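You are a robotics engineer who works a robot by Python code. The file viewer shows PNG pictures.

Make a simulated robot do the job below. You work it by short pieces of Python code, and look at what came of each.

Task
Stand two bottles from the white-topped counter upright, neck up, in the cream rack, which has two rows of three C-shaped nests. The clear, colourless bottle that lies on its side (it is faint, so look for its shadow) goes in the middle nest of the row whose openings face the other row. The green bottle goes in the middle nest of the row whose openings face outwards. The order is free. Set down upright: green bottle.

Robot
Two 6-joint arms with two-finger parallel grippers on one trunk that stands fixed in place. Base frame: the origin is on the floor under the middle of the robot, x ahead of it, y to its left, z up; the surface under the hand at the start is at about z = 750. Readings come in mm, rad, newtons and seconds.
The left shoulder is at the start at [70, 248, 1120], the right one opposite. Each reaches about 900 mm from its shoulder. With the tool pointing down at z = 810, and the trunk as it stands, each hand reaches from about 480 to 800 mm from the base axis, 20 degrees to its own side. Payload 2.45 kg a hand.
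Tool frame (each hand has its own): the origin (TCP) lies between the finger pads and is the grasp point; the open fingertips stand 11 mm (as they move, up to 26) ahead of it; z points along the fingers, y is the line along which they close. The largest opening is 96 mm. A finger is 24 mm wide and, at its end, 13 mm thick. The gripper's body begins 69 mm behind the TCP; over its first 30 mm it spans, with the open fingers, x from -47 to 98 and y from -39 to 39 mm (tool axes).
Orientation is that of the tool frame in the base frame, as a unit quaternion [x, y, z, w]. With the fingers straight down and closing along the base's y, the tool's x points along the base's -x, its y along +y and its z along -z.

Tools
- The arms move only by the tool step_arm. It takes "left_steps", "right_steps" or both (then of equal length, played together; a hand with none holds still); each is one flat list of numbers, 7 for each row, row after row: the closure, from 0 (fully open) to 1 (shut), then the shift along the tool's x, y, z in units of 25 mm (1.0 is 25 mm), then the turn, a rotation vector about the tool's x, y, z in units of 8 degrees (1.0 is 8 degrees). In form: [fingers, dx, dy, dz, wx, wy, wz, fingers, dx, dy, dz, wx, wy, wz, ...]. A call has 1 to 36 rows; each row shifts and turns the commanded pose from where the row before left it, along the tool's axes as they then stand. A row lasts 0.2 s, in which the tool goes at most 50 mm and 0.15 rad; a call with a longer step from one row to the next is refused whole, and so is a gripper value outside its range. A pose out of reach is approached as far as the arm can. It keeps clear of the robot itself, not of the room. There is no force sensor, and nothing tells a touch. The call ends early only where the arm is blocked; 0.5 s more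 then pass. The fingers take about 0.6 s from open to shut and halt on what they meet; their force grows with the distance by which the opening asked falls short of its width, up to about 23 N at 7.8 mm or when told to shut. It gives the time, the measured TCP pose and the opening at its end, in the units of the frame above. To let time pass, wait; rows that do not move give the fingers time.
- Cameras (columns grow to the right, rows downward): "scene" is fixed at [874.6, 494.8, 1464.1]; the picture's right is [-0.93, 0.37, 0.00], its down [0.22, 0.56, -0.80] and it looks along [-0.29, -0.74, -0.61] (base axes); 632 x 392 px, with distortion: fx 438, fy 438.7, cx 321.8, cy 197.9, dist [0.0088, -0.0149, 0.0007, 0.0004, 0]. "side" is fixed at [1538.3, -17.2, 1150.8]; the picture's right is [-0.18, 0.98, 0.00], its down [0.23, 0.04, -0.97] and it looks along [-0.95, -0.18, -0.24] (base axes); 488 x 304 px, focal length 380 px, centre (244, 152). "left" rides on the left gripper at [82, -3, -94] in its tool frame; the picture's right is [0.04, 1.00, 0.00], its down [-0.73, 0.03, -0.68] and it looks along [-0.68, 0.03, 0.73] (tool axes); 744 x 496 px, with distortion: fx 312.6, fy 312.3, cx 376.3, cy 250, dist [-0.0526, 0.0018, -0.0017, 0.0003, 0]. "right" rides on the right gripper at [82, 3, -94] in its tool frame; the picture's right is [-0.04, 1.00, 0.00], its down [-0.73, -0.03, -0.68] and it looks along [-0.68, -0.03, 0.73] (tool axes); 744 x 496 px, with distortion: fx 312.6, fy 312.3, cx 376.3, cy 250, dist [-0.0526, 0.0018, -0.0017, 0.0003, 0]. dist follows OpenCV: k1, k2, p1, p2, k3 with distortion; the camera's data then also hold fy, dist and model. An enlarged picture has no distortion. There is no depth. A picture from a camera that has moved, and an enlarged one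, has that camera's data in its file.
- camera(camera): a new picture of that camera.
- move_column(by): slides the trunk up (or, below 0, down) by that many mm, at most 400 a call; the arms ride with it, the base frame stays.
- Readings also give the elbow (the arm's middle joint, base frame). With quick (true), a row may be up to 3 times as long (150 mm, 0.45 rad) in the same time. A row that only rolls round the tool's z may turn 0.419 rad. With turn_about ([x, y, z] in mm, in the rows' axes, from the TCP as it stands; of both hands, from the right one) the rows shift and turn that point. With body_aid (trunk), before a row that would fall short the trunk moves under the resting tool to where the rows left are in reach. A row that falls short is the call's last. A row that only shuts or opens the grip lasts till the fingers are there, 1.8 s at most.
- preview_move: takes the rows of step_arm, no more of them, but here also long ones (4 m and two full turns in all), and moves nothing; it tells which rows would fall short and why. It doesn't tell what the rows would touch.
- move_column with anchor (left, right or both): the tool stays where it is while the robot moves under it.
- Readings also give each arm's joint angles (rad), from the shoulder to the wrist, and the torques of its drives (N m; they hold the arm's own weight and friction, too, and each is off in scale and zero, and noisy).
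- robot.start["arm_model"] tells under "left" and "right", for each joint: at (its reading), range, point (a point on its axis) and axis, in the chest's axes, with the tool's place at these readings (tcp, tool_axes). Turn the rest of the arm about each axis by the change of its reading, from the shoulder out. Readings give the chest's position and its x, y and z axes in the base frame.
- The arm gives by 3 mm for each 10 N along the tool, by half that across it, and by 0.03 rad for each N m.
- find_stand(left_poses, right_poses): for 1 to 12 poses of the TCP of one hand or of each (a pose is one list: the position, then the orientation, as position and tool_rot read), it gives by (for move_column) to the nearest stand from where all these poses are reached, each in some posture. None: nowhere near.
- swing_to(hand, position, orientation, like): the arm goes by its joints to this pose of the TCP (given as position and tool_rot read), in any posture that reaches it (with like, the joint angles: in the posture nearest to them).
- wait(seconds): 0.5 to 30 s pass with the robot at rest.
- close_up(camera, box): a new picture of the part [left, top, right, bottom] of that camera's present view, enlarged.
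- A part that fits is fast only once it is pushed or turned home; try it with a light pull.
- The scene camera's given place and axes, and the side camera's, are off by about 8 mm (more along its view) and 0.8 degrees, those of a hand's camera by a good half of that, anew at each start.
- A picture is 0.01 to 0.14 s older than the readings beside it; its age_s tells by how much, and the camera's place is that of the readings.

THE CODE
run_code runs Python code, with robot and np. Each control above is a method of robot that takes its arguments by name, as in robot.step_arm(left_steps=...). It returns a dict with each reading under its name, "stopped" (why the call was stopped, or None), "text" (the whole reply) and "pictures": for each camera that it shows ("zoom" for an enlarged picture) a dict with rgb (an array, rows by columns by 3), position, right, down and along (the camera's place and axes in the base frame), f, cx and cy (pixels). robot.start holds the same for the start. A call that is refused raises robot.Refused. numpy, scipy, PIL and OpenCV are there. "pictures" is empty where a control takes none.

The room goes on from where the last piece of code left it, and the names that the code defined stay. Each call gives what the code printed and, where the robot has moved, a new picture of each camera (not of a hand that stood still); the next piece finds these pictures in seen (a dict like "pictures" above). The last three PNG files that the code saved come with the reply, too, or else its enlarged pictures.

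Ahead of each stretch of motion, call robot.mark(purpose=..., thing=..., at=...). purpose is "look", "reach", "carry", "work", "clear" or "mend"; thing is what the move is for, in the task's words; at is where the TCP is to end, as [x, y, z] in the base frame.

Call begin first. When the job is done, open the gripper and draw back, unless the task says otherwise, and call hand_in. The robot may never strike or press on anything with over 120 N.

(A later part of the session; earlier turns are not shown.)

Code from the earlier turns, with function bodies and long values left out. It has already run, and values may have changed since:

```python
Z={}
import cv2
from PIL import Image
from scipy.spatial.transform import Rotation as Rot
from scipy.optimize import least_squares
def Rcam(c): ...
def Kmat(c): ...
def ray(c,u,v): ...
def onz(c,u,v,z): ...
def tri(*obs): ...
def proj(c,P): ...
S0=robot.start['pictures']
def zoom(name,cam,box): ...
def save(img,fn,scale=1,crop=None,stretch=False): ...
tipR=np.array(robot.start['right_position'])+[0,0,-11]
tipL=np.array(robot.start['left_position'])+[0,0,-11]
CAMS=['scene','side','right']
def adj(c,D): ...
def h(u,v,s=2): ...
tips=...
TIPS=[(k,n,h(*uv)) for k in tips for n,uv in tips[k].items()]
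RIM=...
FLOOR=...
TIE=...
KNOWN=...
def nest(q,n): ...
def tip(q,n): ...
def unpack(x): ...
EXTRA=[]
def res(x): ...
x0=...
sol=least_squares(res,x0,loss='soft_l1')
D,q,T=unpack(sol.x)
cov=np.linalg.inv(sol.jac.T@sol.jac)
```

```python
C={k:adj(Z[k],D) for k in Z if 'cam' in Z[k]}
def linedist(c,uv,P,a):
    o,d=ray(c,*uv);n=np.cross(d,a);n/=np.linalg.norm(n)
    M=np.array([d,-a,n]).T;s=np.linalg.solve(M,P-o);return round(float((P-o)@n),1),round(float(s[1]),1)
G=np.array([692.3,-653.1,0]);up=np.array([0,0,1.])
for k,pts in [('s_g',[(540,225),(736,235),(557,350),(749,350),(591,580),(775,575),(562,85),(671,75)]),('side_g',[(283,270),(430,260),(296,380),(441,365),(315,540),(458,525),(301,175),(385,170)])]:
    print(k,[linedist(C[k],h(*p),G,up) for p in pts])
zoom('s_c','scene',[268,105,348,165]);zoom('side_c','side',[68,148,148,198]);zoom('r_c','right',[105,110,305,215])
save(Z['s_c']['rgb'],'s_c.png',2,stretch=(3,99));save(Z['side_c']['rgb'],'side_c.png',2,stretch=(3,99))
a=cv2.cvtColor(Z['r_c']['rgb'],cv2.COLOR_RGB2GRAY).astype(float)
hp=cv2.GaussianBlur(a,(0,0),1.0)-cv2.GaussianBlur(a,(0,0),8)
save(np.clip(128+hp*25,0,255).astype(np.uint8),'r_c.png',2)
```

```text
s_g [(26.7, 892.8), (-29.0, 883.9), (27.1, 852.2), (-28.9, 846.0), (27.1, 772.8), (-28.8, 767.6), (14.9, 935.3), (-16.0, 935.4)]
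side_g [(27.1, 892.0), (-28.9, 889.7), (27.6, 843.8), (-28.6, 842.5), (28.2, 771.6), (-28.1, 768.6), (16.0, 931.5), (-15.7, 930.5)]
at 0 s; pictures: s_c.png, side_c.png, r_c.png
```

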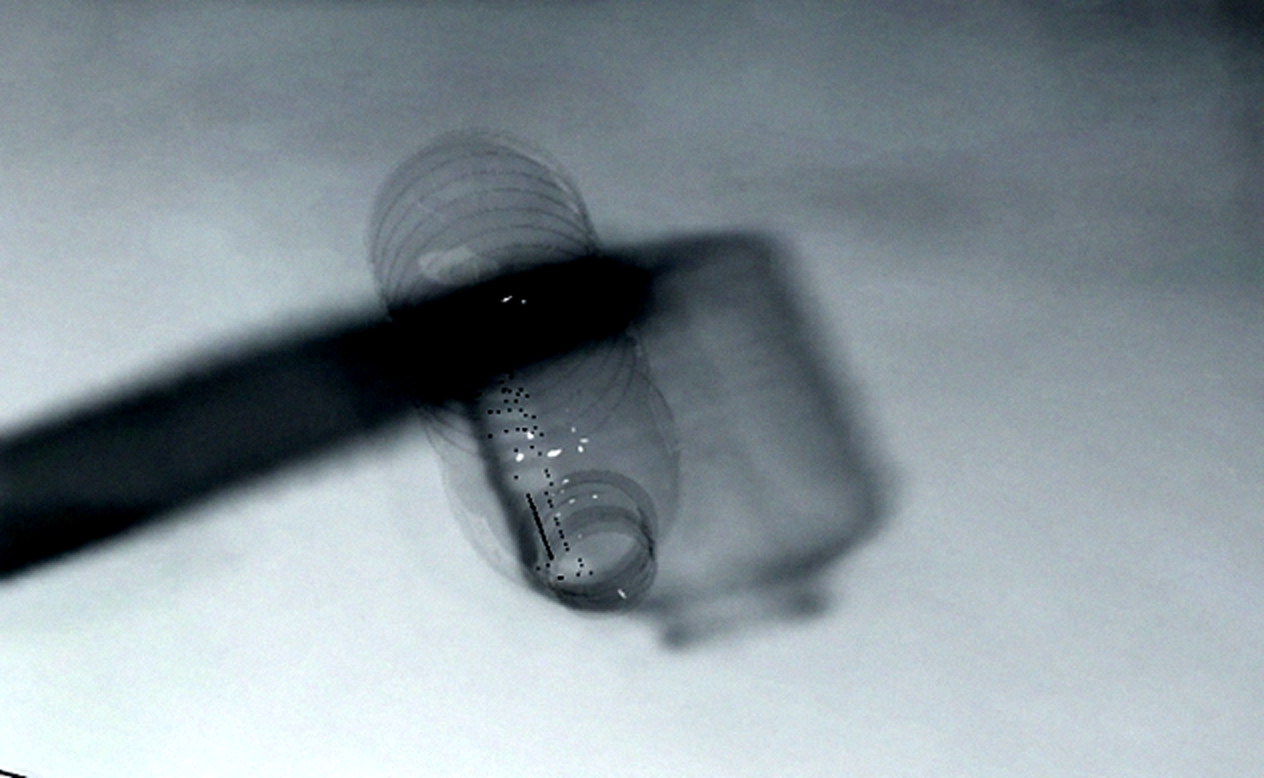

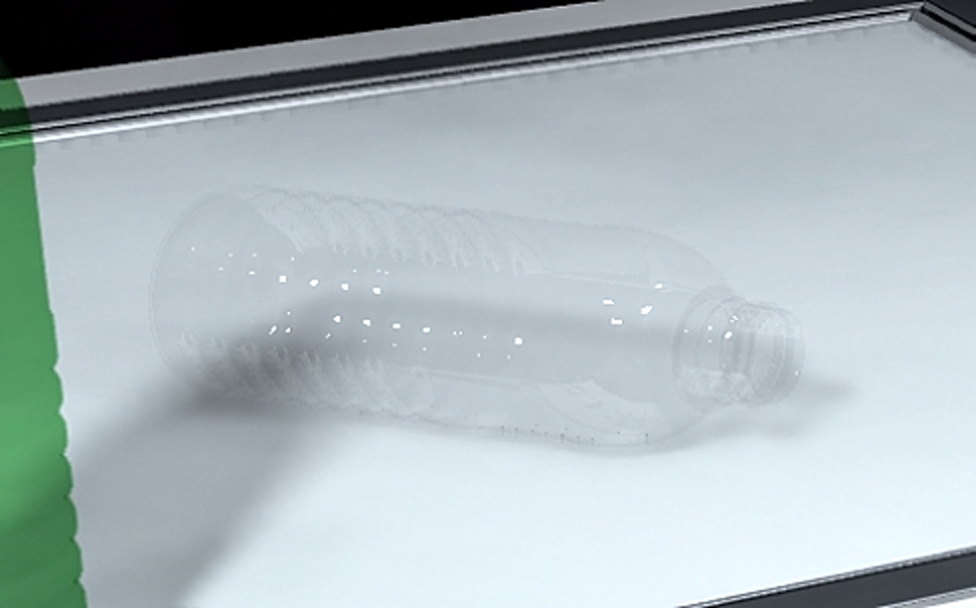

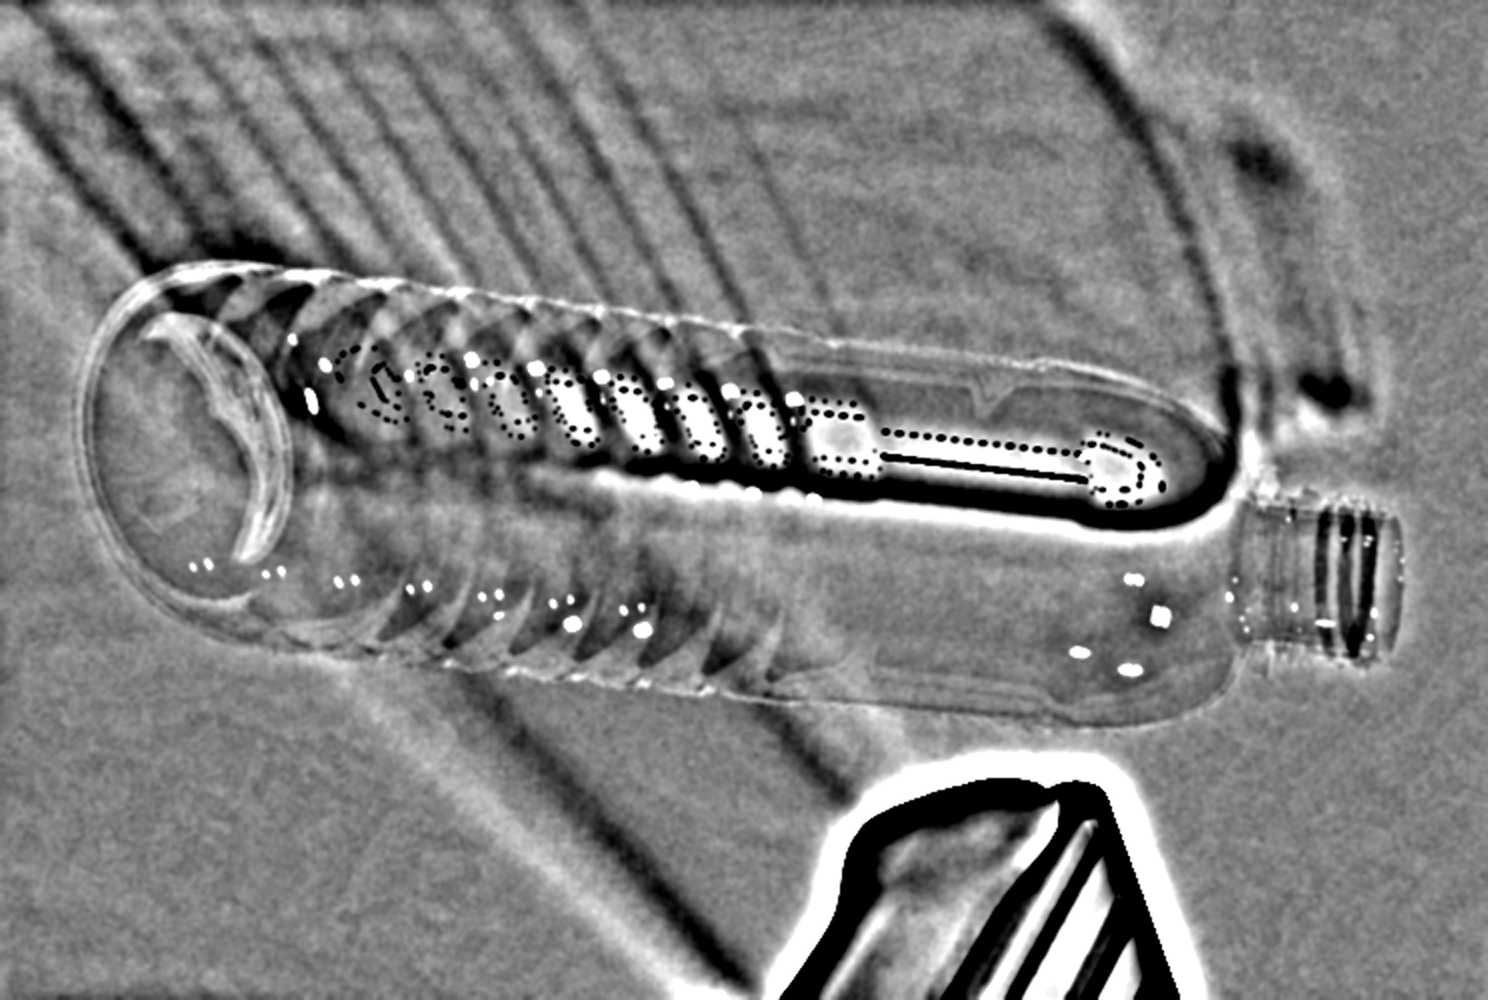

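```python
C={k:adj(Z[k],D) for k in Z if 'cam' in Z[k]}
SIL=[('r_c',p) for p in [(240,262),(460,290),(740,327),(1050,361),(330,655),(580,678),(800,704),(1060,726)]]+[('side_c',p) for p in [(260,186),(440,208),(620,226),(610,446)]]+[('s_c',p) for p in [(372,255),(445,485),(590,222),(675,440)]]
MOUTH=[('r_c',(1385,585)),('side_c',(783,355)),('s_c',(602,562))]
def ld(c,uv,P,a):
    o,d=ray(c,*uv);n=np.cross(d,a);n/=np.linalg.norm(n);return (P-o)@n
def rb(x):
    P=x[:3];a=np.array([np.cos(x[3]),np.sin(x[3]),0]);r=[abs(ld(C[k],h(*p),P,a))-x[4] for k,p in SIL]
    for k,p in MOUTH:
        o,d=ray(C[k],*h(*p));r+=list(np.cross(P-o,d))
    return np.array(r)
s=least_squares(rb,[500,-555,785,1.4,28]);print(s.x,np.degrees(s.x[3]),rb(s.x))
CM=s.x[:3].copy();CA=np.array([np.cos(s.x[3]),np.sin(s.x[3]),0])
print([linedist(C['r_c'],h(*p),CM,CA) for p in [(185,440),(1385,585),(1240,570),(1050,540),(830,520)]])
print([linedist(C['side_c'],h(*p),CM,CA) for p in [(215,285),(783,355)]])
for k in ['r_c','side_c','s_c']:
    im=cv2.resize(Z[k]['rgb'],None,fx=2,fy=2).copy()
    n=np.cross(CA,up)
    for sdist,rad in [(0,13),(-177,22),(-170,28),(-45,28)]:
        pts=[CM+CA*sdist+rad*(n*np.cos(t)+up*np.sin(t)) for t in np.linspace(0,2*np.pi,40)]
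        for p in proj(C[k],pts): cv2.circle(im,tuple((p*2+.5).round().astype(int)),2,(255,0,0),-1)
    Image.fromarray(im).save(k+'.png')
```

```text
[ 499.61 -554.27  784.01    1.41   27.73] 80.6035184560791 [ 0.99  0.74  0.22  0.64  0.03 -0.44  0.04 -0.76  0.25 -0.    0.77 -0.12  0.15  1.13 -1.48 -2.15 -0.31  0.54 -0.34  0.48  0.65 -2.33 -2.41  0.2
  1.04]
[(2.1, -179.6), (0.5, -0.5), (0.3, -23.1), (1.7, -52.3), (1.0, -85.6)]
[(0.5, -175.5), (0.9, 2.8)]
at 0 s; pictures: r_c.png, side_c.png, s_c.png
```

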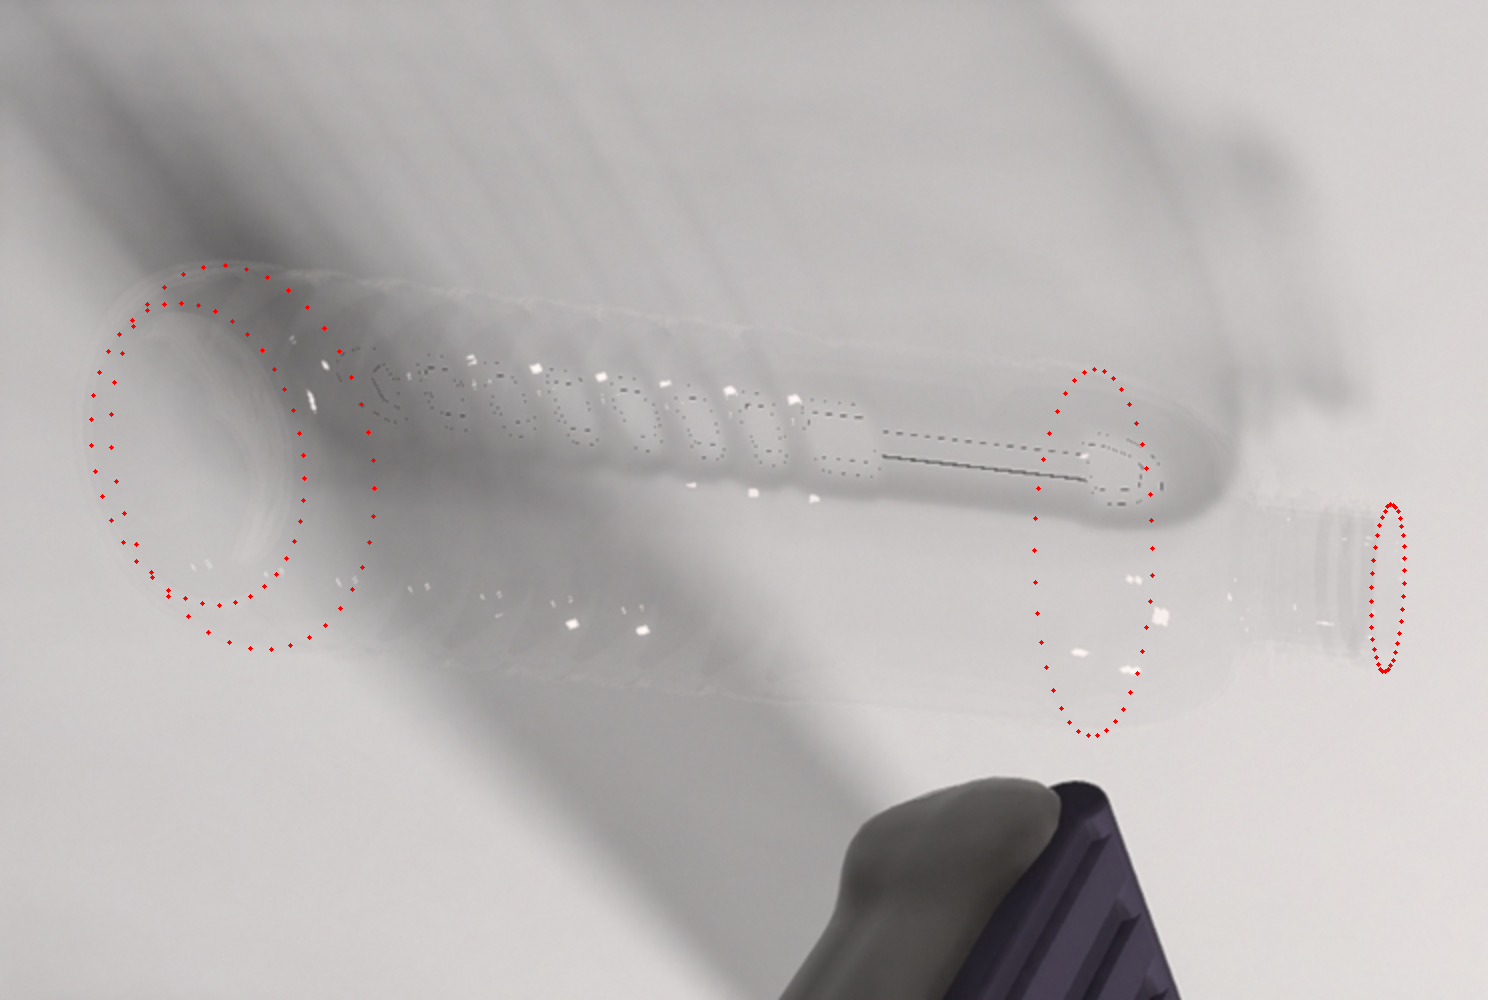

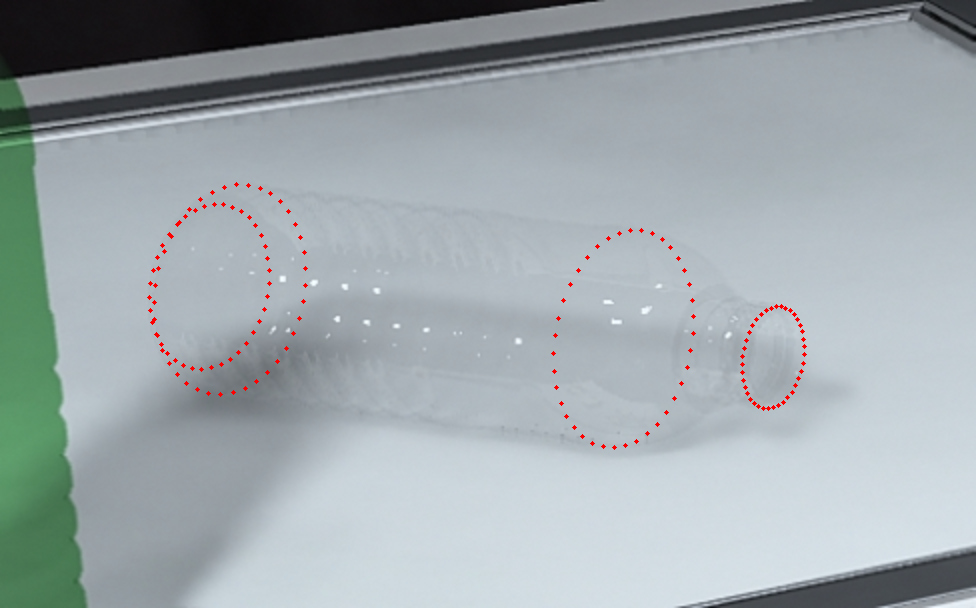

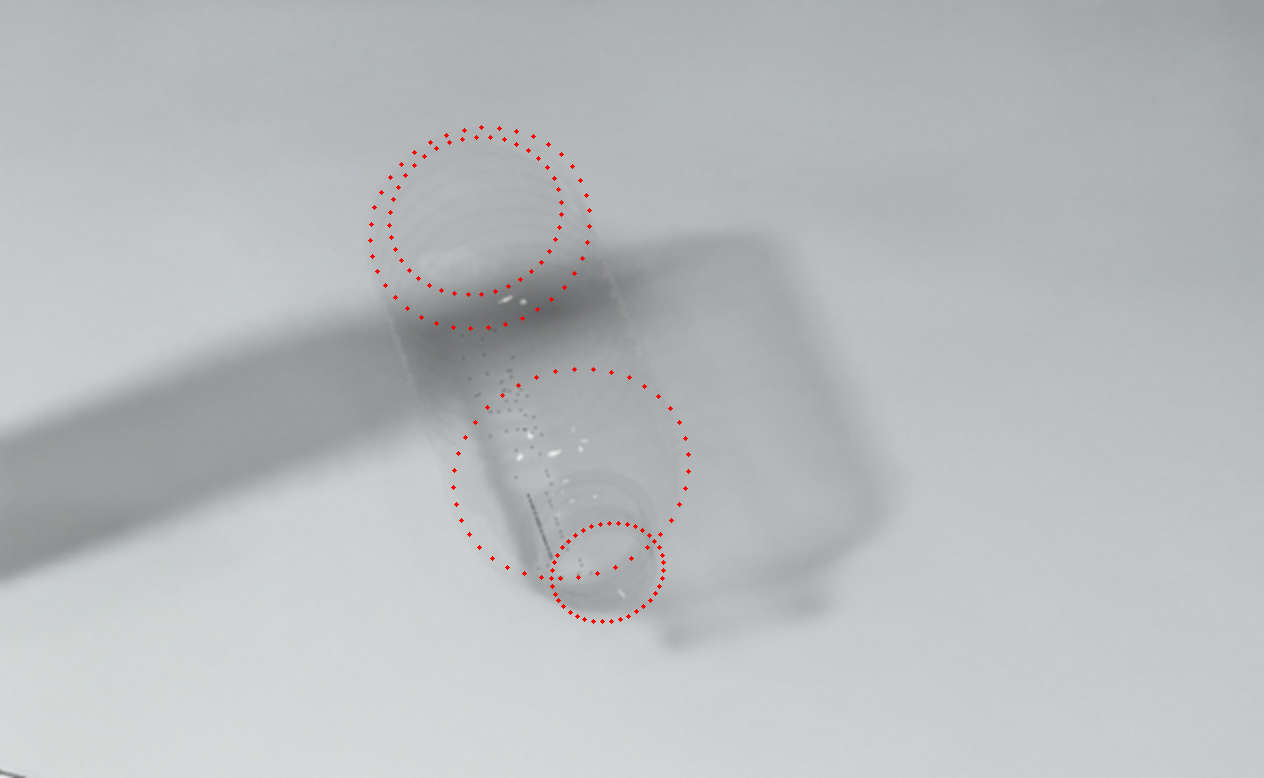

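```python
from scipy.spatial.transform import Slerp
AM=robot.start['arm_model']['right'];CH=np.array(robot.start['chest position']);CAX=np.array(robot.start['chest axes'])
JR=np.array(AM['range'])
def fk(qj,full=False,dz=0):
    R=np.eye(3);t=np.zeros(3);pts=[]
    for i in range(7):
        p=np.array(AM['point'][i]);pts.append(R@p+t)
        if i==2: continue
        a=np.array(AM['axis'][i]);a=a/np.linalg.norm(a)
        Ri=Rot.from_rotvec(a*(qj[i]-AM['at'][i])).as_matrix()
        t=R@(p-Ri@p)+t;R=R@Ri
    P=CAX.T@(R@np.array(AM['tcp'])+t)+CH+[0,0,dz];RR=CAX.T@R@np.array(AM['tool_axes']).T
    if full: return P,RR,[CAX.T@p+CH+[0,0,dz] for p in pts]
    return P,RR
IDX=[0,1,3,4,5,6]
def ik(P,R,q0,dz=0,bounded=False):
    def f(x):
        qq=np.zeros(7);qq[IDX]=x;p,r=fk(qq,dz=dz);return np.r_[p-P,200*Rot.from_matrix(r@R.T).as_rotvec()]
    s=least_squares(f,np.array(q0)[IDX],method='lm');qq=np.zeros(7);qq[IDX]=s.x;return qq,np.linalg.norm(s.fun)
def tool(head,down,camup=False):
    hd=np.array([np.cos(np.radians(head)),np.sin(np.radians(head)),0]);a=np.radians(down)
    z=hd*np.cos(a)-up*np.sin(a);x=-(hd*np.sin(a)+up*np.cos(a))
    if camup: x=-x
    return np.array([x,np.cross(z,x),z]).T
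Q0=np.array(robot.start['right_joint angles']);print(fk(Q0));print(JR.T)
def track(poses,q0,dz=0,n=8,pr=True):
    qq=np.array(q0);p0,r0=fk(qq,dz=dz);out=[]
    for name,P,R in poses:
        sl=Slerp([0,1],Rot.from_matrix([r0,R]));worst=9;emax=0;m5=9
        for t in np.linspace(0,1,n+1)[1:]:
            qq,e=ik(p0+(np.array(P)-p0)*t,sl(t).as_matrix(),qq,dz);emax=max(e,emax)
            worst=min(worst,np.min(np.minimum(qq-JR[:,0],JR[:,1]-qq)[IDX]));m5=min(m5,abs(qq[5]))
        if pr: print(name,qq,'err %.1f margin %.2f minwrist %.2f'%(emax,worst,m5),'elbow',fk(qq,True,dz)[2][3].round(),'wrist',fk(qq,True,dz)[2][5].round())
        p0,r0=np.array(P,float),R
    return qq
GP=np.array([692.6,-652.6,868]);A2=nest(q,'A2');B2=nest(q,'B2')
CP=CM-CA*72+[0,0,4]
for dz in [0,-100]:
  for al in [40]:
    print('dz',dz,al)
    Rg=tool(-33,al);Ra=tool(15,al);Rc=tool(80.3+180,60,True);Rb=tool(45,30,True)
    track([('pre',GP-Rg[:,2]*90,Rg),('g',GP,Rg),('lift',GP+[0,0,70],Rg),('overA',np.r_[A2,935],Ra),('A',np.r_[A2,863],Ra),('back',np.r_[A2,863]-Ra[:,2]*110,Ra),
       ('preC',CP+[0,0,110],Rc),('C',CP,Rc),('liftC',CP+[0,0,110],Rc),('overB',np.r_[B2,930],Rb),('B',np.r_[B2,858],Rb),('backB',np.r_[B2,858]-Rb[:,2]*100,Rb)],Q0,dz)
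```

```text
(array([ 410.36, -456.86, 1004.97]), array([[-1., -0.,  0.],
       [-0.,  1., -0.],
       [-0., -0., -1.]]))
[[-1.15 -0.4   0.    0.03 -2.86 -2.01 -3.  ]
 [ 2.97  2.57  0.    2.51  2.86  2.01  3.  ]]
dz 0 40
pre [ 2.34  0.81  0.    1.63 -2.5  -0.48  2.1 ] err 0.0 margin 0.02 minwrist 0.48 elbow [ 279. -519. 1278.] wrist [ 502. -529. 1059.]
g [ 2.01  0.68  0.    1.24 -2.57 -0.24  2.34] err 0.0 margin 0.29 minwrist 0.24 elbow [ 348. -485. 1216.] wrist [ 560. -566. 1001.]
lift [ 2.18  0.71  0.    1.3  -2.13 -0.26  1.82] err 0.0 margin 0.35 minwrist 0.24 elbow [ 322. -492. 1259.] wrist [ 560. -566. 1071.]
overA [ 2.29  0.05  0.    1.9  -3.58 -0.5   3.32] err 0.0 margin -0.72 minwrist 0.29 elbow [ 373. -265. 1344.] wrist [ 519. -262. 1068.]
A [ 2.11  0.04  0.    1.85 -3.52 -0.61  3.24] err 0.0 margin -0.71 minwrist 0.52 elbow [ 408. -264. 1288.] wrist [ 519. -262.  996.]
back [ 2.37  0.16  0.    2.19 -3.48 -0.67  3.07] err 0.0 margin -0.65 minwrist 0.63 elbow [ 350. -309. 1366.] wrist [ 438. -284. 1067.]
preC [ 2.38  0.79  0.    1.64 -1.46 -0.99 -0.93] err 0.0 margin -0.61 minwrist 0.12 elbow [ 275. -516. 1289.] wrist [ 505. -524. 1077.]
C [ 2.06  0.73  0.    1.54 -1.49 -0.76 -0.78] err 0.0 margin 0.63 minwrist 0.76 elbow [ 332. -498. 1226.] wrist [ 505. -524.  967.]
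liftC [ 2.38  0.79  0.    1.64 -1.46 -0.99 -0.93] err 0.0 margin 0.59 minwrist 0.79 elbow [ 275. -516. 1289.] wrist [ 505. -524. 1077.]
overB [ 2.27  0.53  0.    1.89 -4.6  -0.65  0.29] err 0.0 margin -1.73 minwrist 0.53 elbow [ 338. -439. 1305.] wrist [ 489. -404. 1033.]
B [ 2.07  0.49  0.    1.82 -4.49 -0.77  0.17] err 0.0 margin -1.72 minwrist 0.67 elbow [ 376. -425. 1252.] wrist [ 489. -404.  961.]
backB [ 2.35  0.88  0.    1.98 -4.87 -0.48  0.25] err 0.0 margin -2.01 minwrist 0.48 elbow [ 261. -539. 1266.] wrist [ 428. -465. 1011.]
dz -100 40
pre [ 2.57  0.82  0.    1.64 -2.06 -0.51  1.61] err 0.0 margin 0.00 minwrist 0.51 elbow [ 235. -522. 1221.] wrist [ 502. -529. 1059.]
g [ 2.25  0.71  0.    1.31 -1.94 -0.28  1.61] err 0.0 margin 0.43 minwrist 0.28 elbow [ 311. -494. 1175.] wrist [ 560. -566. 1001.]
lift [ 2.39  0.71  0.    1.3  -1.56 -0.34  1.19] err 0.0 margin 0.58 minwrist 0.28 elbow [ 288. -492. 1207.] wrist [ 560. -566. 1071.]
overA [ 2.51  0.05  0.    1.9  -3.84 -0.31  3.6 ] err 0.0 margin -0.98 minwrist 0.21 elbow [ 316. -265. 1306.] wrist [ 519. -262. 1068.]
A [ 2.36  0.05  0.    1.91 -3.62 -0.45  3.37] err 0.0 margin -0.94 minwrist 0.33 elbow [ 358. -265. 1264.] wrist [ 519. -262.  996.]
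back [ 2.65  0.16  0.    2.2  -3.56 -0.41  3.19] err 0.0 margin -0.76 minwrist 0.41 elbow [ 274. -309. 1332.] wrist [ 438. -284. 1067.]
preC [ 2.6   0.79  0.    1.63 -4.52  1.17  2.06] err 0.0 margin -1.65 minwrist 0.11 elbow [ 233. -515. 1231.] wrist [ 505. -523. 1077.]
C [ 2.35  0.79  0.    1.63 -4.61  0.97  2.23] err 0.0 margin -1.75 minwrist 0.97 elbow [ 280. -515. 1184.] wrist [ 505. -523.  967.]
liftC [ 2.6   0.79  0.    1.63 -4.52  1.17  2.06] err 0.0 margin -1.74 minwrist 1.00 elbow [ 233. -515. 1231.] wrist [ 505. -523. 1077.]
overB [ 2.52  0.55  0.    1.92 -8.    0.52  3.77] err 0.0 margin -5.13 minwrist 0.29 elbow [ 281. -445. 1263.] wrist [ 489. -404. 1033.]
B [ 2.34  0.54  0.    1.91 -7.79  0.61  3.5 ] err 0.0 margin -5.10 minwrist 0.53 elbow [ 322. -442. 1223.] wrist [ 489. -404.  961.]
backB [ 2.68  0.96  0.    2.03 -8.6   0.29  4.06] err 0.0 margin -5.74 minwrist 0.29 elbow [ 195. -556. 1199.] wrist [ 428. -465. 1011.]
at 0 s; pictures: none, as the robot has not moved
```

```python
GP=np.array([692.6,-652.6,880])
for al,hg,ha in [(65,-40,-20),(65,-45,-45),(70,-35,-10),(60,-45,-45)]:
    print('---',al,hg,ha)
    Rg=tool(hg,al);Ra=tool(ha,al);Rc=tool(80.3+180,62,False);Rb=tool(50,28,True)
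    Rmid=Slerp([0,1],Rot.from_matrix([Rc,Rb]))(0.5).as_matrix()
    track([('pre',GP-Rg[:,2]*110,Rg),('g',GP,Rg),('lift',GP+[0,0,65],Rg),('overA',np.r_[A2,940],Ra),('A',np.r_[A2,875],Ra),('back',np.r_[A2,875]-Ra[:,2]*110,Ra),
       ('preC',CP+[0,0,110],Rc),('C',CP,Rc),('liftC',CP+[0,0,90],Rc),('mid',[520,-480,930],Rmid),('overB',np.r_[B2,925],Rb),('B',np.r_[B2,858],Rb),('backB',np.r_[B2,858]-Rb[:,2]*100,Rb)],Q0,0)
```

```text
--- 65 -40 -20
pre [ 2.28  0.64  0.    1.15 -0.73 -0.68  0.59] err 0.0 margin 0.06 minwrist 0.68 elbow [ 319. -473. 1292.] wrist [ 590. -567. 1167.]
g [ 1.9   0.6   0.    0.8  -0.37 -0.64  0.34] err 0.0 margin 0.73 minwrist 0.63 elbow [ 373. -461. 1192.] wrist [ 626. -597. 1067.]
lift [ 2.03  0.61  0.    0.81 -0.44 -0.74  0.35] err 0.0 margin 0.77 minwrist 0.65 elbow [ 361. -462. 1230.] wrist [ 626. -597. 1132.]
overA [ 2.3  -0.14  0.    1.61 -0.32 -0.31  0.76] err 0.0 margin 0.26 minwrist 0.31 elbow [ 367. -194. 1346.] wrist [ 590. -191. 1127.]
A [ 2.17 -0.14  0.    1.59 -0.57 -0.22  1.02] err 0.0 margin 0.26 minwrist 0.22 elbow [ 394. -194. 1306.] wrist [ 590. -191. 1062.]
back [ 2.45 -0.21  0.    1.78 -0.16 -0.29  0.67] err 0.0 margin 0.19 minwrist 0.22 elbow [ 327. -168. 1385.] wrist [ 546. -175. 1162.]
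preC [ 2.39  0.81  0.    1.63 -1.43 -0.98  2.18] err 0.0 margin 0.29 minwrist 0.29 elbow [ 270. -520. 1288.] wrist [ 504. -530. 1080.]
C [ 2.08  0.74  0.    1.54 -1.46 -0.75  2.31] err 0.0 margin 0.62 minwrist 0.75 elbow [ 328. -502. 1227.] wrist [ 504. -530.  970.]
liftC [ 2.33  0.8   0.    1.62 -1.44 -0.94  2.21] err 0.0 margin 0.63 minwrist 0.77 elbow [ 280. -518. 1279.] wrist [ 504. -530. 1060.]
mid [ 2.6   0.91  0.    1.75 -0.72 -0.68  1.96] err 0.0 margin 0.37 minwrist 0.68 elbow [ 216. -545. 1301.] wrist [ 475. -526. 1126.]
overB [ 2.23  0.55  0.    1.83  1.54 -0.72  0.36] err 0.0 margin 0.40 minwrist 0.42 elbow [ 343. -443. 1292.] wrist [ 498. -417. 1022.]
B [ 2.04  0.51  0.    1.76  1.64 -0.82  0.24] err 0.0 margin 0.69 minwrist 0.74 elbow [ 377. -430. 1243.] wrist [ 498. -417.  955.]
backB [ 2.3   0.88  0.    1.89  1.2  -0.59  0.4 ] err 0.0 margin 0.63 minwrist 0.59 elbow [ 270. -537. 1258.] wrist [ 442. -485. 1002.]
--- 65 -45 -45
pre [ 2.26  0.62  0.    1.13 -0.75 -0.71  0.71] err 0.0 margin 0.07 minwrist 0.71 elbow [ 326. -466. 1291.] wrist [ 598. -558. 1167.]
g [ 1.89  0.59  0.    0.78 -0.42 -0.66  0.46] err 0.0 margin 0.75 minwrist 0.66 elbow [ 377. -456. 1190.] wrist [ 631. -591. 1067.]
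lift [ 2.02  0.59  0.    0.8  -0.48 -0.76  0.47] err 0.0 margin 0.75 minwrist 0.67 elbow [ 365. -458. 1228.] wrist [ 631. -591. 1132.]
overA [ 2.26 -0.21  0.    1.5  -0.44 -0.54  1.32] err 0.0 margin 0.19 minwrist 0.52 elbow [ 373. -170. 1331.] wrist [ 610. -159. 1127.]
A [ 2.14 -0.21  0.    1.48 -0.58 -0.46  1.48] err 0.0 margin 0.19 minwrist 0.46 elbow [ 398. -171. 1291.] wrist [ 610. -159. 1062.]
back [ 2.39 -0.31  0.    1.61 -0.28 -0.54  1.25] err 0.0 margin 0.09 minwrist 0.47 elbow [ 336. -132. 1361.] wrist [ 578. -126. 1162.]
preC [ 2.39  0.81  0.    1.63 -1.43 -0.98  2.18] err 0.0 margin 0.19 minwrist 0.52 elbow [ 270. -520. 1288.] wrist [ 504. -530. 1080.]
C [ 2.08  0.74  0.    1.54 -1.46 -0.75  2.31] err 0.0 margin 0.62 minwrist 0.75 elbow [ 328. -502. 1227.] wrist [ 504. -530.  970.]
liftC [ 2.33  0.8   0.    1.62 -1.44 -0.94  2.21] err 0.0 margin 0.63 minwrist 0.77 elbow [ 280. -518. 1279.] wrist [ 504. -530. 1060.]
mid [ 2.6   0.91  0.    1.75 -0.72 -0.68  1.96] err 0.0 margin 0.37 minwrist 0.68 elbow [ 216. -545. 1301.] wrist [ 475. -526. 1126.]
overB [ 2.23  0.55  0.    1.83  1.54 -0.72  0.36] err 0.0 margin 0.40 minwrist 0.42 elbow [ 343. -443. 1292.] wrist [ 498. -417. 1022.]
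B [ 2.04  0.51  0.    1.76  1.64 -0.82  0.24] err 0.0 margin 0.69 minwrist 0.74 elbow [ 377. -430. 1243.] wrist [ 498. -417.  955.]
backB [ 2.3   0.88  0.    1.89  1.2  -0.59  0.4 ] err 0.0 margin 0.63 minwrist 0.59 elbow [ 270. -537. 1258.] wrist [ 442. -485. 1002.]
--- 70 -35 -10
pre [ 2.21  0.64  0.    0.98 -0.51 -0.82  0.3 ] err 0.0 margin 0.07 minwrist 0.81 elbow [ 332. -472. 1275.] wrist [ 604. -591. 1178.]
g [ 1.83  0.6   0.    0.62 -0.2  -0.82  0.11] err 0.0 margin 0.59 minwrist 0.79 elbow [ 379. -460. 1169.] wrist [ 635. -612. 1074.]
lift [ 1.95  0.6   0.    0.64 -0.27 -0.91  0.14] err 0.0 margin 0.59 minwrist 0.83 elbow [ 370. -461. 1207.] wrist [ 635. -612. 1139.]
overA [ 2.29 -0.1   0.    1.56 -0.06 -0.39  0.31] err 0.0 margin 0.31 minwrist 0.39 elbow [ 371. -212. 1345.] wrist [ 603. -209. 1134.]
A [ 2.17 -0.1   0.    1.55 -0.13 -0.28  0.38] err 0.0 margin 0.31 minwrist 0.28 elbow [ 397. -212. 1305.] wrist [ 603. -209. 1069.]
back [ 2.44 -0.13  0.    1.71  0.01 -0.39  0.26] err 0.0 margin 0.27 minwrist 0.29 elbow [ 335. -201. 1384.] wrist [ 566. -202. 1173.]
preC [ 2.39  0.81  0.    1.63 -1.43 -0.98  2.18] err 0.0 margin 0.37 minwrist 0.34 elbow [ 270. -520. 1288.] wrist [ 504. -530. 1080.]
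C [ 2.08  0.74  0.    1.54 -1.46 -0.75  2.31] err 0.0 margin 0.62 minwrist 0.75 elbow [ 328. -502. 1227.] wrist [ 504. -530.  970.]
liftC [ 2.33  0.8   0.    1.62 -1.44 -0.94  2.21] err 0.0 margin 0.63 minwrist 0.77 elbow [ 280. -518. 1279.] wrist [ 504. -530. 1060.]
mid [ 2.6   0.91  0.    1.75 -0.72 -0.68  1.96] err 0.0 margin 0.37 minwrist 0.68 elbow [ 216. -545. 1301.] wrist [ 475. -526. 1126.]
overB [ 2.23  0.55  0.    1.83  1.54 -0.72  0.36] err 0.0 margin 0.40 minwrist 0.42 elbow [ 343. -443. 1292.] wrist [ 498. -417. 1022.]
B [ 2.04  0.51  0.    1.76  1.64 -0.82  0.24] err 0.0 margin 0.69 minwrist 0.74 elbow [ 377. -430. 1243.] wrist [ 498. -417.  955.]
backB [ 2.3   0.88  0.    1.89  1.2  -0.59  0.4 ] err 0.0 margin 0.63 minwrist 0.59 elbow [ 270. -537. 1258.] wrist [ 442. -485. 1002.]
--- 60 -45 -45
pre [ 2.31  0.63  0.    1.28 -1.01 -0.6   0.95] err 0.0 margin 0.06 minwrist 0.60 elbow [ 314. -470. 1302.] wrist [ 581. -541. 1154.]
g [ 1.95  0.6   0.    0.91 -0.61 -0.52  0.64] err 0.0 margin 0.69 minwrist 0.52 elbow [ 371. -459. 1206.] wrist [ 620. -580. 1059.]
lift [ 2.08  0.6   0.    0.94 -0.65 -0.62  0.63] err 0.0 margin 0.88 minwrist 0.53 elbow [ 356. -461. 1244.] wrist [ 620. -580. 1124.]
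overA [ 2.27 -0.24  0.    1.54 -0.61 -0.5   1.51] err 0.0 margin 0.16 minwrist 0.48 elbow [ 370. -158. 1331.] wrist [ 599. -148. 1119.]
A [ 2.14 -0.24  0.    1.52 -0.81 -0.44  1.72] err 0.0 margin 0.16 minwrist 0.44 elbow [ 395. -159. 1290.] wrist [ 599. -148. 1054.]
back [ 2.41 -0.38  0.    1.67 -0.4  -0.48  1.42] err 0.0 margin 0.02 minwrist 0.44 elbow [ 328. -110. 1358.] wrist [ 560. -109. 1149.]
preC [ 2.39  0.81  0.    1.63 -1.43 -0.98  2.18] err 0.0 margin 0.14 minwrist 0.47 elbow [ 270. -520. 1288.] wrist [ 504. -530. 1080.]
C [ 2.08  0.74  0.    1.54 -1.46 -0.75  2.31] err 0.0 margin 0.62 minwrist 0.75 elbow [ 328. -502. 1227.] wrist [ 504. -530.  970.]
liftC [ 2.33  0.8   0.    1.62 -1.44 -0.94  2.21] err 0.0 margin 0.63 minwrist 0.77 elbow [ 280. -518. 1279.] wrist [ 504. -530. 1060.]
mid [ 2.6   0.91  0.    1.75 -0.72 -0.68  1.96] err 0.0 margin 0.37 minwrist 0.68 elbow [ 216. -545. 1301.] wrist [ 475. -526. 1126.]
overB [ 2.23  0.55  0.    1.83  1.54 -0.72  0.36] err 0.0 margin 0.40 minwrist 0.42 elbow [ 343. -443. 1292.] wrist [ 498. -417. 1022.]
B [ 2.04  0.51  0.    1.76  1.64 -0.82  0.24] err 0.0 margin 0.69 minwrist 0.74 elbow [ 377. -430. 1243.] wrist [ 498. -417.  955.]
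backB [ 2.3   0.88  0.    1.89  1.2  -0.59  0.4 ] err 0.0 margin 0.63 minwrist 0.59 elbow [ 270. -537. 1258.] wrist [ 442. -485. 1002.]
at 0 s; pictures: none, as the robot has not moved
```

```python
from scipy.interpolate import CubicSpline
from scipy.spatial.transform import RotationSpline
LAST=robot.start
def cur(): return np.array(LAST['right_position'],float),Rot.from_quat(LAST['right_tool_rot']).as_matrix()
def dense(way,start=None,blend=0):
    P0,R0=start if start else cur()
    Ps=[P0]+[np.array(w[0],float) for w in way];Rs=Rot.from_matrix([R0]+[w[1] for w in way])
    L=[0]
    for i in range(len(way)): L.append(L[-1]+max(np.linalg.norm(Ps[i+1]-Ps[i]),300*(Rs[i].inv()*Rs[i+1]).magnitude(),1e-3))
    L=np.array(L);s=np.linspace(0,L[-1],600)
    P=np.array([np.interp(s,L,np.array(Ps)[:,k]) for k in range(3)]).T
    Q=Slerp(L,Rs)(np.clip(s,0,L[-1])).as_quat()
    for i in range(1,len(Q)):
        if Q[i]@Q[i-1]<0: Q[i]*=-1
    if blend:
        n=min(int(blend/(s[1]-s[0])),280)
        def sm(A):
            E=np.vstack([2*A[0]-A[n:0:-1],A,2*A[-1]-A[-2:-n-2:-1]]);k=np.hanning(2*n+1);k/=k.sum()
            return np.array([np.convolve(E[:,j],k,'valid') for j in range(A.shape[1])]).T
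        P=sm(P);Q=sm(Q)
    return s,P,Rot.from_quat(Q)
def plan(way,grip,v=38,blend=0,start=None,ramp=3,nmin=2):
    s,P,R=dense(way,start,blend);n=nmin
    while True:
        w=np.minimum(1,np.minimum(np.arange(1,n+1),np.arange(n,0,-1))/(ramp+0.5))
        if w.sum()*v>=s[-1]: break
        n+=1
    t=np.r_[0,np.cumsum(w)/w.sum()]*s[-1];t=np.clip(t,0,s[-1])
    Pp=np.array([np.interp(t,s,P[:,k]) for k in range(3)]).T;Rr=Slerp(s,R)(t)
    g=np.broadcast_to(grip,(n,)) if np.ndim(grip)==0 else np.interp(np.linspace(0,1,n),np.linspace(0,1,len(grip)),grip)
    rows=[np.r_[g[i],Rr[i].inv().apply(Pp[i+1]-Pp[i])/25,np.degrees((Rr[i].inv()*Rr[i+1]).as_rotvec())/8] for i in range(n)]
    return np.array(rows),Pp,Rr
def flat(rows): return [round(float(x),5) for x in np.ravel(rows)]
def go(rows):
    global LAST
    LAST=robot.step_arm(right_steps=flat(rows));print(LAST['text']);return LAST
def err(P,R):
    p,r=cur();print('pos err',p-np.array(P),'rot err deg',np.degrees(Rot.from_matrix(r@R.T).as_rotvec()))
Rg=tool(-37,67);PRE=GP-Rg[:,2]*100
rows,Pp,Rr=plan([(PRE,Rg)],0)
pv=robot.preview_move(right_steps=flat(rows));print(len(rows),pv['text'])
```

```text
11 every row is in reach
at 0 s; pictures: scene, side
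```

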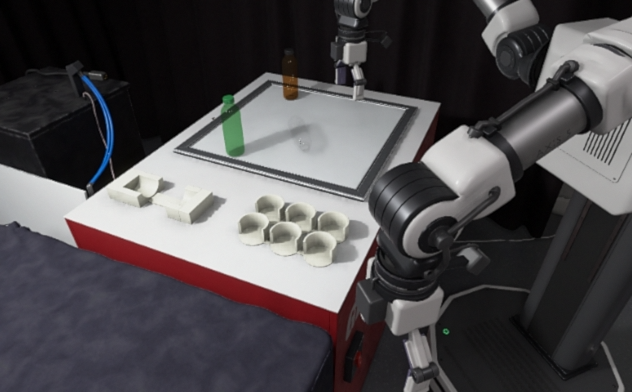

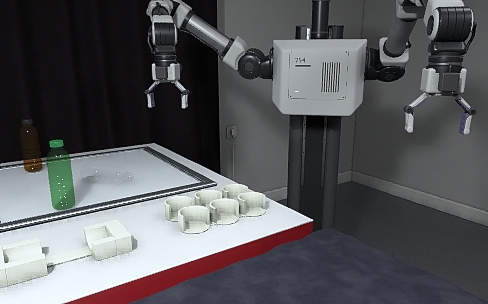

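```python
robot.mark(purpose='reach',thing='green bottle',at=[float(x) for x in GP])
go(rows);err(PRE,Rg)
```

```text
time_s: 3.4
left_position: [680.1, 247.8, 1002.4]
left_tool_rot: [0.001, 1.0, 0.0, -0.001]
left_width: 95.9
left_joint angles: [2.238, 0.0, 0.0, 1.148, 0.0, -1.084, -0.002]
left_joint torques: [32.98, 0.47, 0.79, -7.28, 0.09, -0.04, 0.02]
left_elbow: [387.0, 247.9, 1331.3]
right_position: [659.0, -629.0, 975.3]
right_tool_rot: [0.311, 0.929, -0.062, 0.189]
right_width: 95.8
right_joint angles: [2.265, 0.656, 0.0, 1.108, -0.649, -0.716, 0.457]
right_joint torques: [19.89, -8.76, -0.61, -5.71, -0.03, 0.31, -0.05]
right_elbow: [315.6, -475.9, 1287.9]
right joints allow a turn about the tool's z of: [2.443, -3.316]
trunk travel left (down, up): [-605.0, 235.0]
chest position: [5.1, -2.2, 1120.0]
chest axes: [[1.0, 0.0, -0.0044], [0.0, 1.0, 0.0014], [0.0044, -0.0014, 1.0]]
pos err [-2.39  0.09  3.25] rot err deg [ 0.14 -0.04  0.01]
at 3 s; pictures: scene, right, side
```

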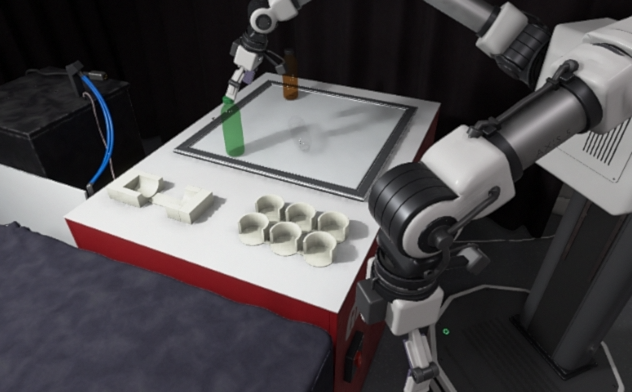

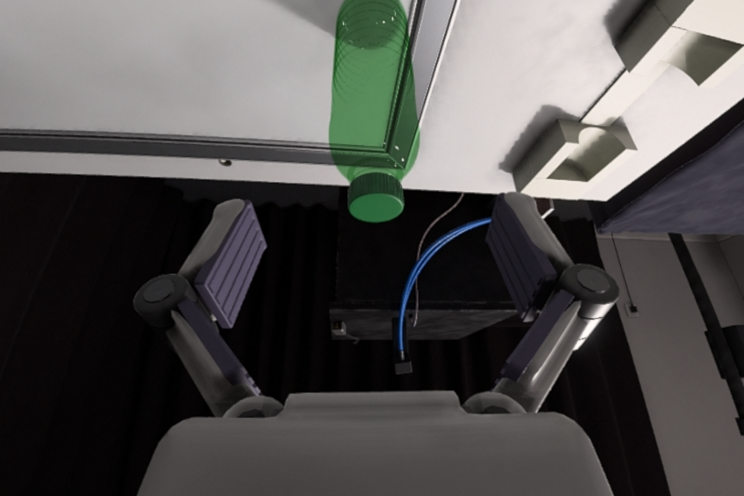

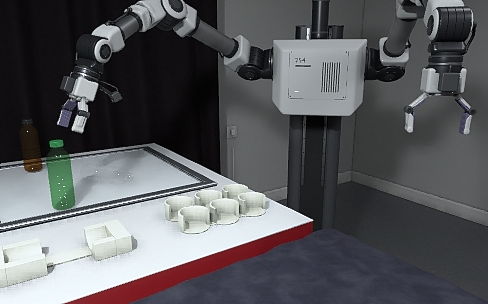

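```python
POSE1=cur()
zoom('r_g1','right',[206,0,546,235]);zoom('s_g1','scene',[185,55,295,125]);zoom('side_g1','side',[25,90,125,160])
for k in ['r_g1','s_g1','side_g1']:
    c=adj(Z[k],D);im=cv2.resize(Z[k]['rgb'],None,fx=2,fy=2,interpolation=cv2.INTER_CUBIC).copy()
    for z,rad in [(937,15.5),(885,28),(757,22)]:
        pts=[np.r_[GP[:2]+rad*np.array([np.cos(t),np.sin(t)]),z] for t in np.linspace(0,2*np.pi,30)]
        for p in proj(c,pts): cv2.circle(im,tuple((p*2+.5).round().astype(int)),2,(255,0,0),-1)
    for sy in (-48,48):
        for sx in (-11,11):
            p=proj(c,POSE1[0]+POSE1[1]@[sx,sy,11])[0];cv2.circle(im,tuple((p*2+.5).round().astype(int)),3,(255,255,0),-1);print(k,sx,sy,(p*2+.5).round())
    Image.fromarray(im).save(k+'.png')
```

```text
r_g1 -11 -48 [ 308. 1050.]
r_g1 11 -48 [248. 888.]
r_g1 -11 48 [1170. 1025.]
r_g1 11 48 [1214.  858.]
s_g1 -11 -48 [663. 288.]
s_g1 11 -48 [741. 329.]
s_g1 -11 48 [502. 441.]
s_g1 11 48 [585. 484.]
side_g1 -11 -48 [352. 302.]
side_g1 11 -48 [424. 321.]
side_g1 -11 48 [464. 345.]
side_g1 11 48 [540. 365.]
at 3 s; pictures: r_g1.png, s_g1.png, side_g1.png
```

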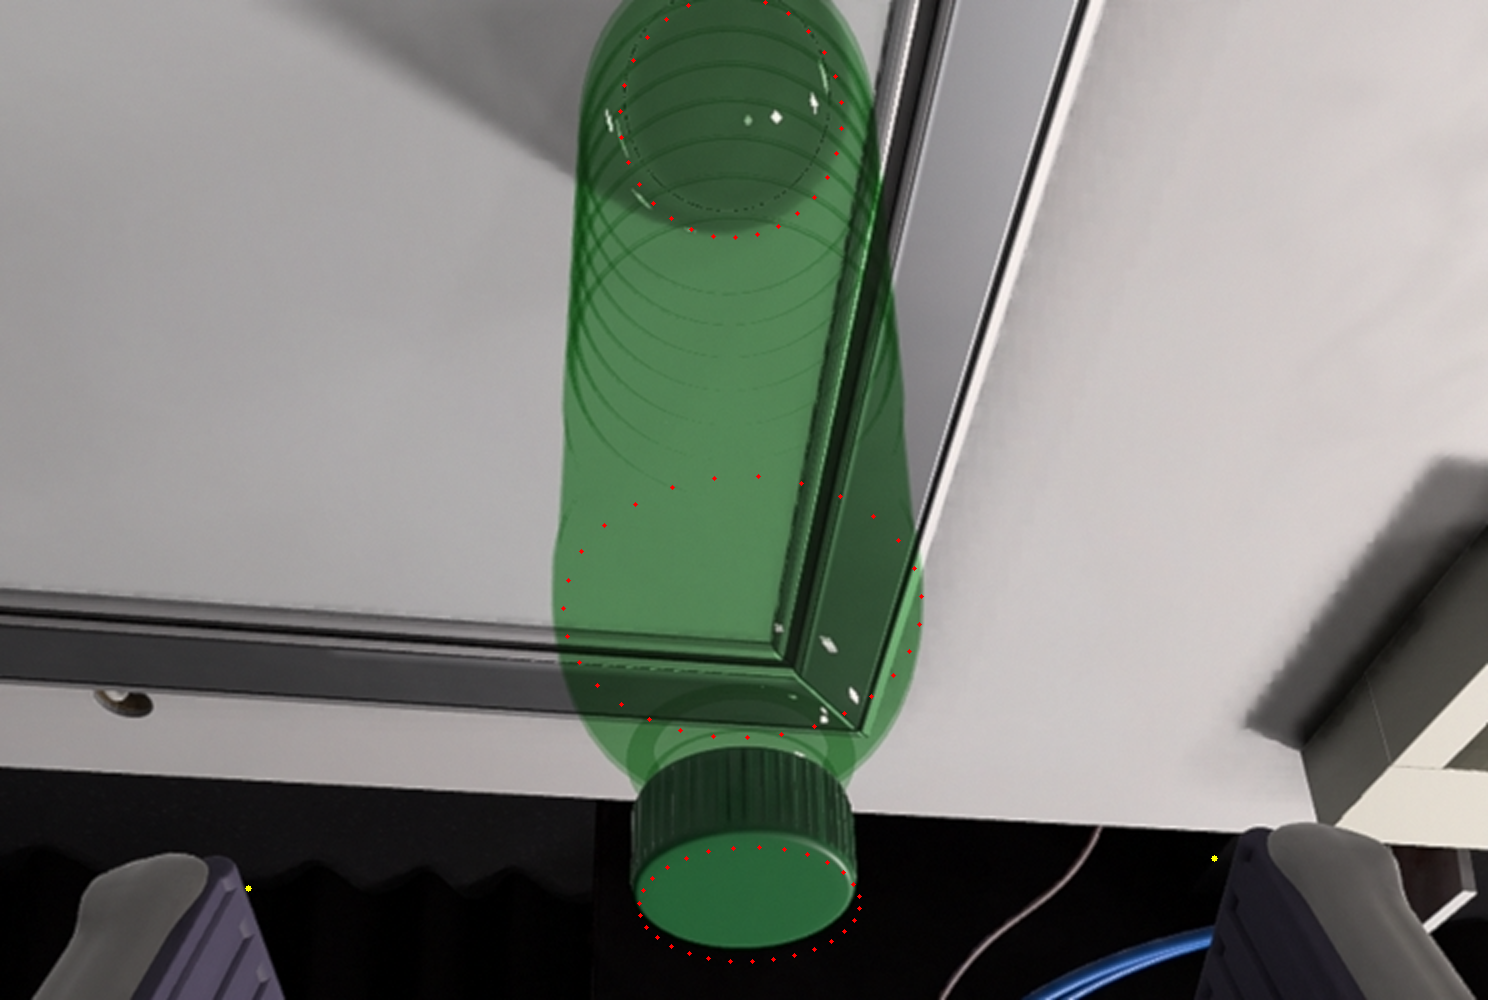

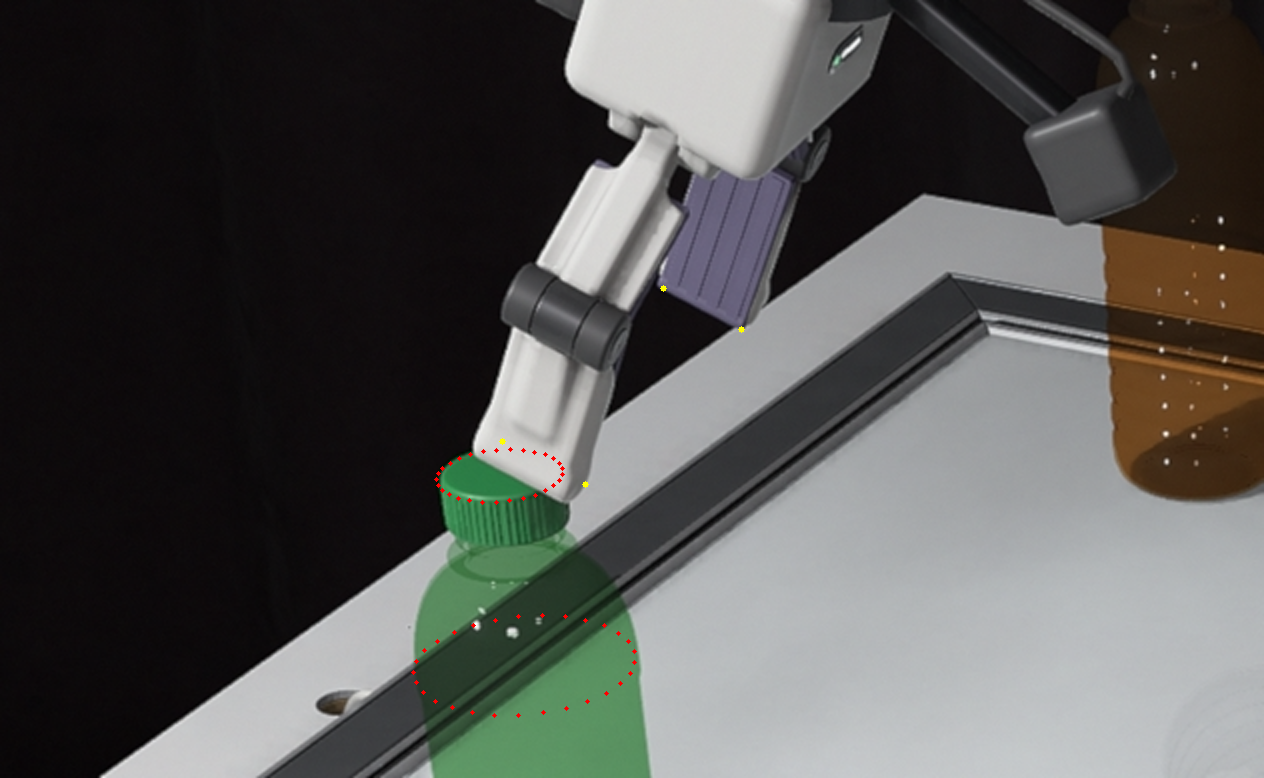

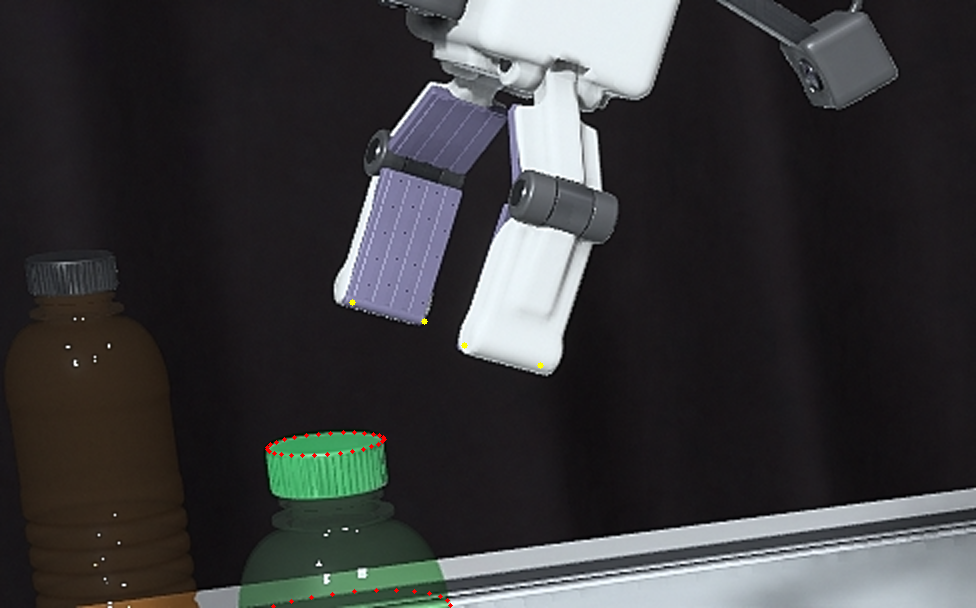

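```python
TIE['gcap'].append(('r_g1',h(744,889)))
P1,R1=POSE1
KNOWN+= [('s_g1',h(702,306),P1+R1@[0,-48,11]),('side_g1',h(387,313),P1+R1@[0,-48,11]),('side_g1',h(500,358),P1+R1@[0,48,11])]
def ex1(D,q,T,C):
    g=(T['gcap']+T['gbase'])/2;r=[]
    for k,a,b in [('r_g1',(553,600),(923,600)),('r_g1',(581,120),(874,120)),('s_g',(557,350),(749,350)),('side_g',(296,380),(441,365))]:
        r.append((ld(C[k],h(*a),g,up)+ld(C[k],h(*b),g,up))/2/0.5)
    return r
EXTRA=[ex1]
sol=least_squares(res,sol.x,loss='soft_l1');D,q,T=unpack(sol.x)
print(D,q,T['gcap'],T['gbase'],nest(q,'A2'),nest(q,'B2'),ex1(D,q,T,{k:adj(Z[k],D) for k in Z}))
GP=np.r_[((T['gcap']+T['gbase'])/2)[:2],880];print(GP)
rows,Pp,Rr=plan([(GP,Rg)],0,v=25,ramp=2)
go(rows);err(GP,Rg)
```

```text
{'scene': array([-1.73,  8.78, -1.56,  0.11, -0.37,  0.18]), 'side': array([ 0.8 ,  1.21,  3.16,  0.53, -0.44,  0.07]), 'right': array([ 0.16,  1.71,  0.41,  0.15, -0.39,  0.1 ])} [ 672.79 -220.38    0.78   84.91   79.81  790.86   36.65   33.01    1.18  752.74] [ 691.56 -652.03  936.7 ] [ 692.05 -652.27  758.25] [ 672.79 -220.38] [ 616.32 -276.78] [np.float64(-0.037345767737207325), np.float64(-0.12087582139533026), np.float64(-0.5207759417807445), np.float64(-0.25409628450278987)]
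[ 691.81 -652.15  880.  ]
time_s: 5.0
left_position: [680.2, 247.8, 1002.3]
left_tool_rot: [0.001, 1.0, 0.001, -0.001]
left_width: 95.9
left_joint angles: [2.239, 0.002, 0.0, 1.152, 0.0, -1.084, -0.002]
left_joint torques: [32.39, 1.95, 0.13, -7.66, 0.03, -0.13, -0.02]
left_elbow: [387.3, 249.0, 1327.6]
right_position: [691.7, -651.8, 878.2]
right_tool_rot: [0.311, 0.93, -0.061, 0.188]
right_width: 95.8
right_joint angles: [1.915, 0.611, 0.0, 0.794, -0.325, -0.677, 0.237]
right_joint torques: [23.46, -3.91, -0.4, -5.34, -0.14, 0.45, 0.1]
right_elbow: [371.0, -460.3, 1194.4]
right joints allow a turn about the tool's z of: [2.793, -3.142]
trunk travel left (down, up): [-605.0, 235.0]
chest position: [6.1, -1.1, 1120.0]
chest axes: [[1.0, 0.0, -0.0049], [0.0, 1.0, 0.0014], [0.0049, -0.0014, 1.0]]
pos err [-0.11  0.35 -1.8 ] rot err deg [0.29 0.05 0.06]
at 5 s; pictures: scene, right, side
```

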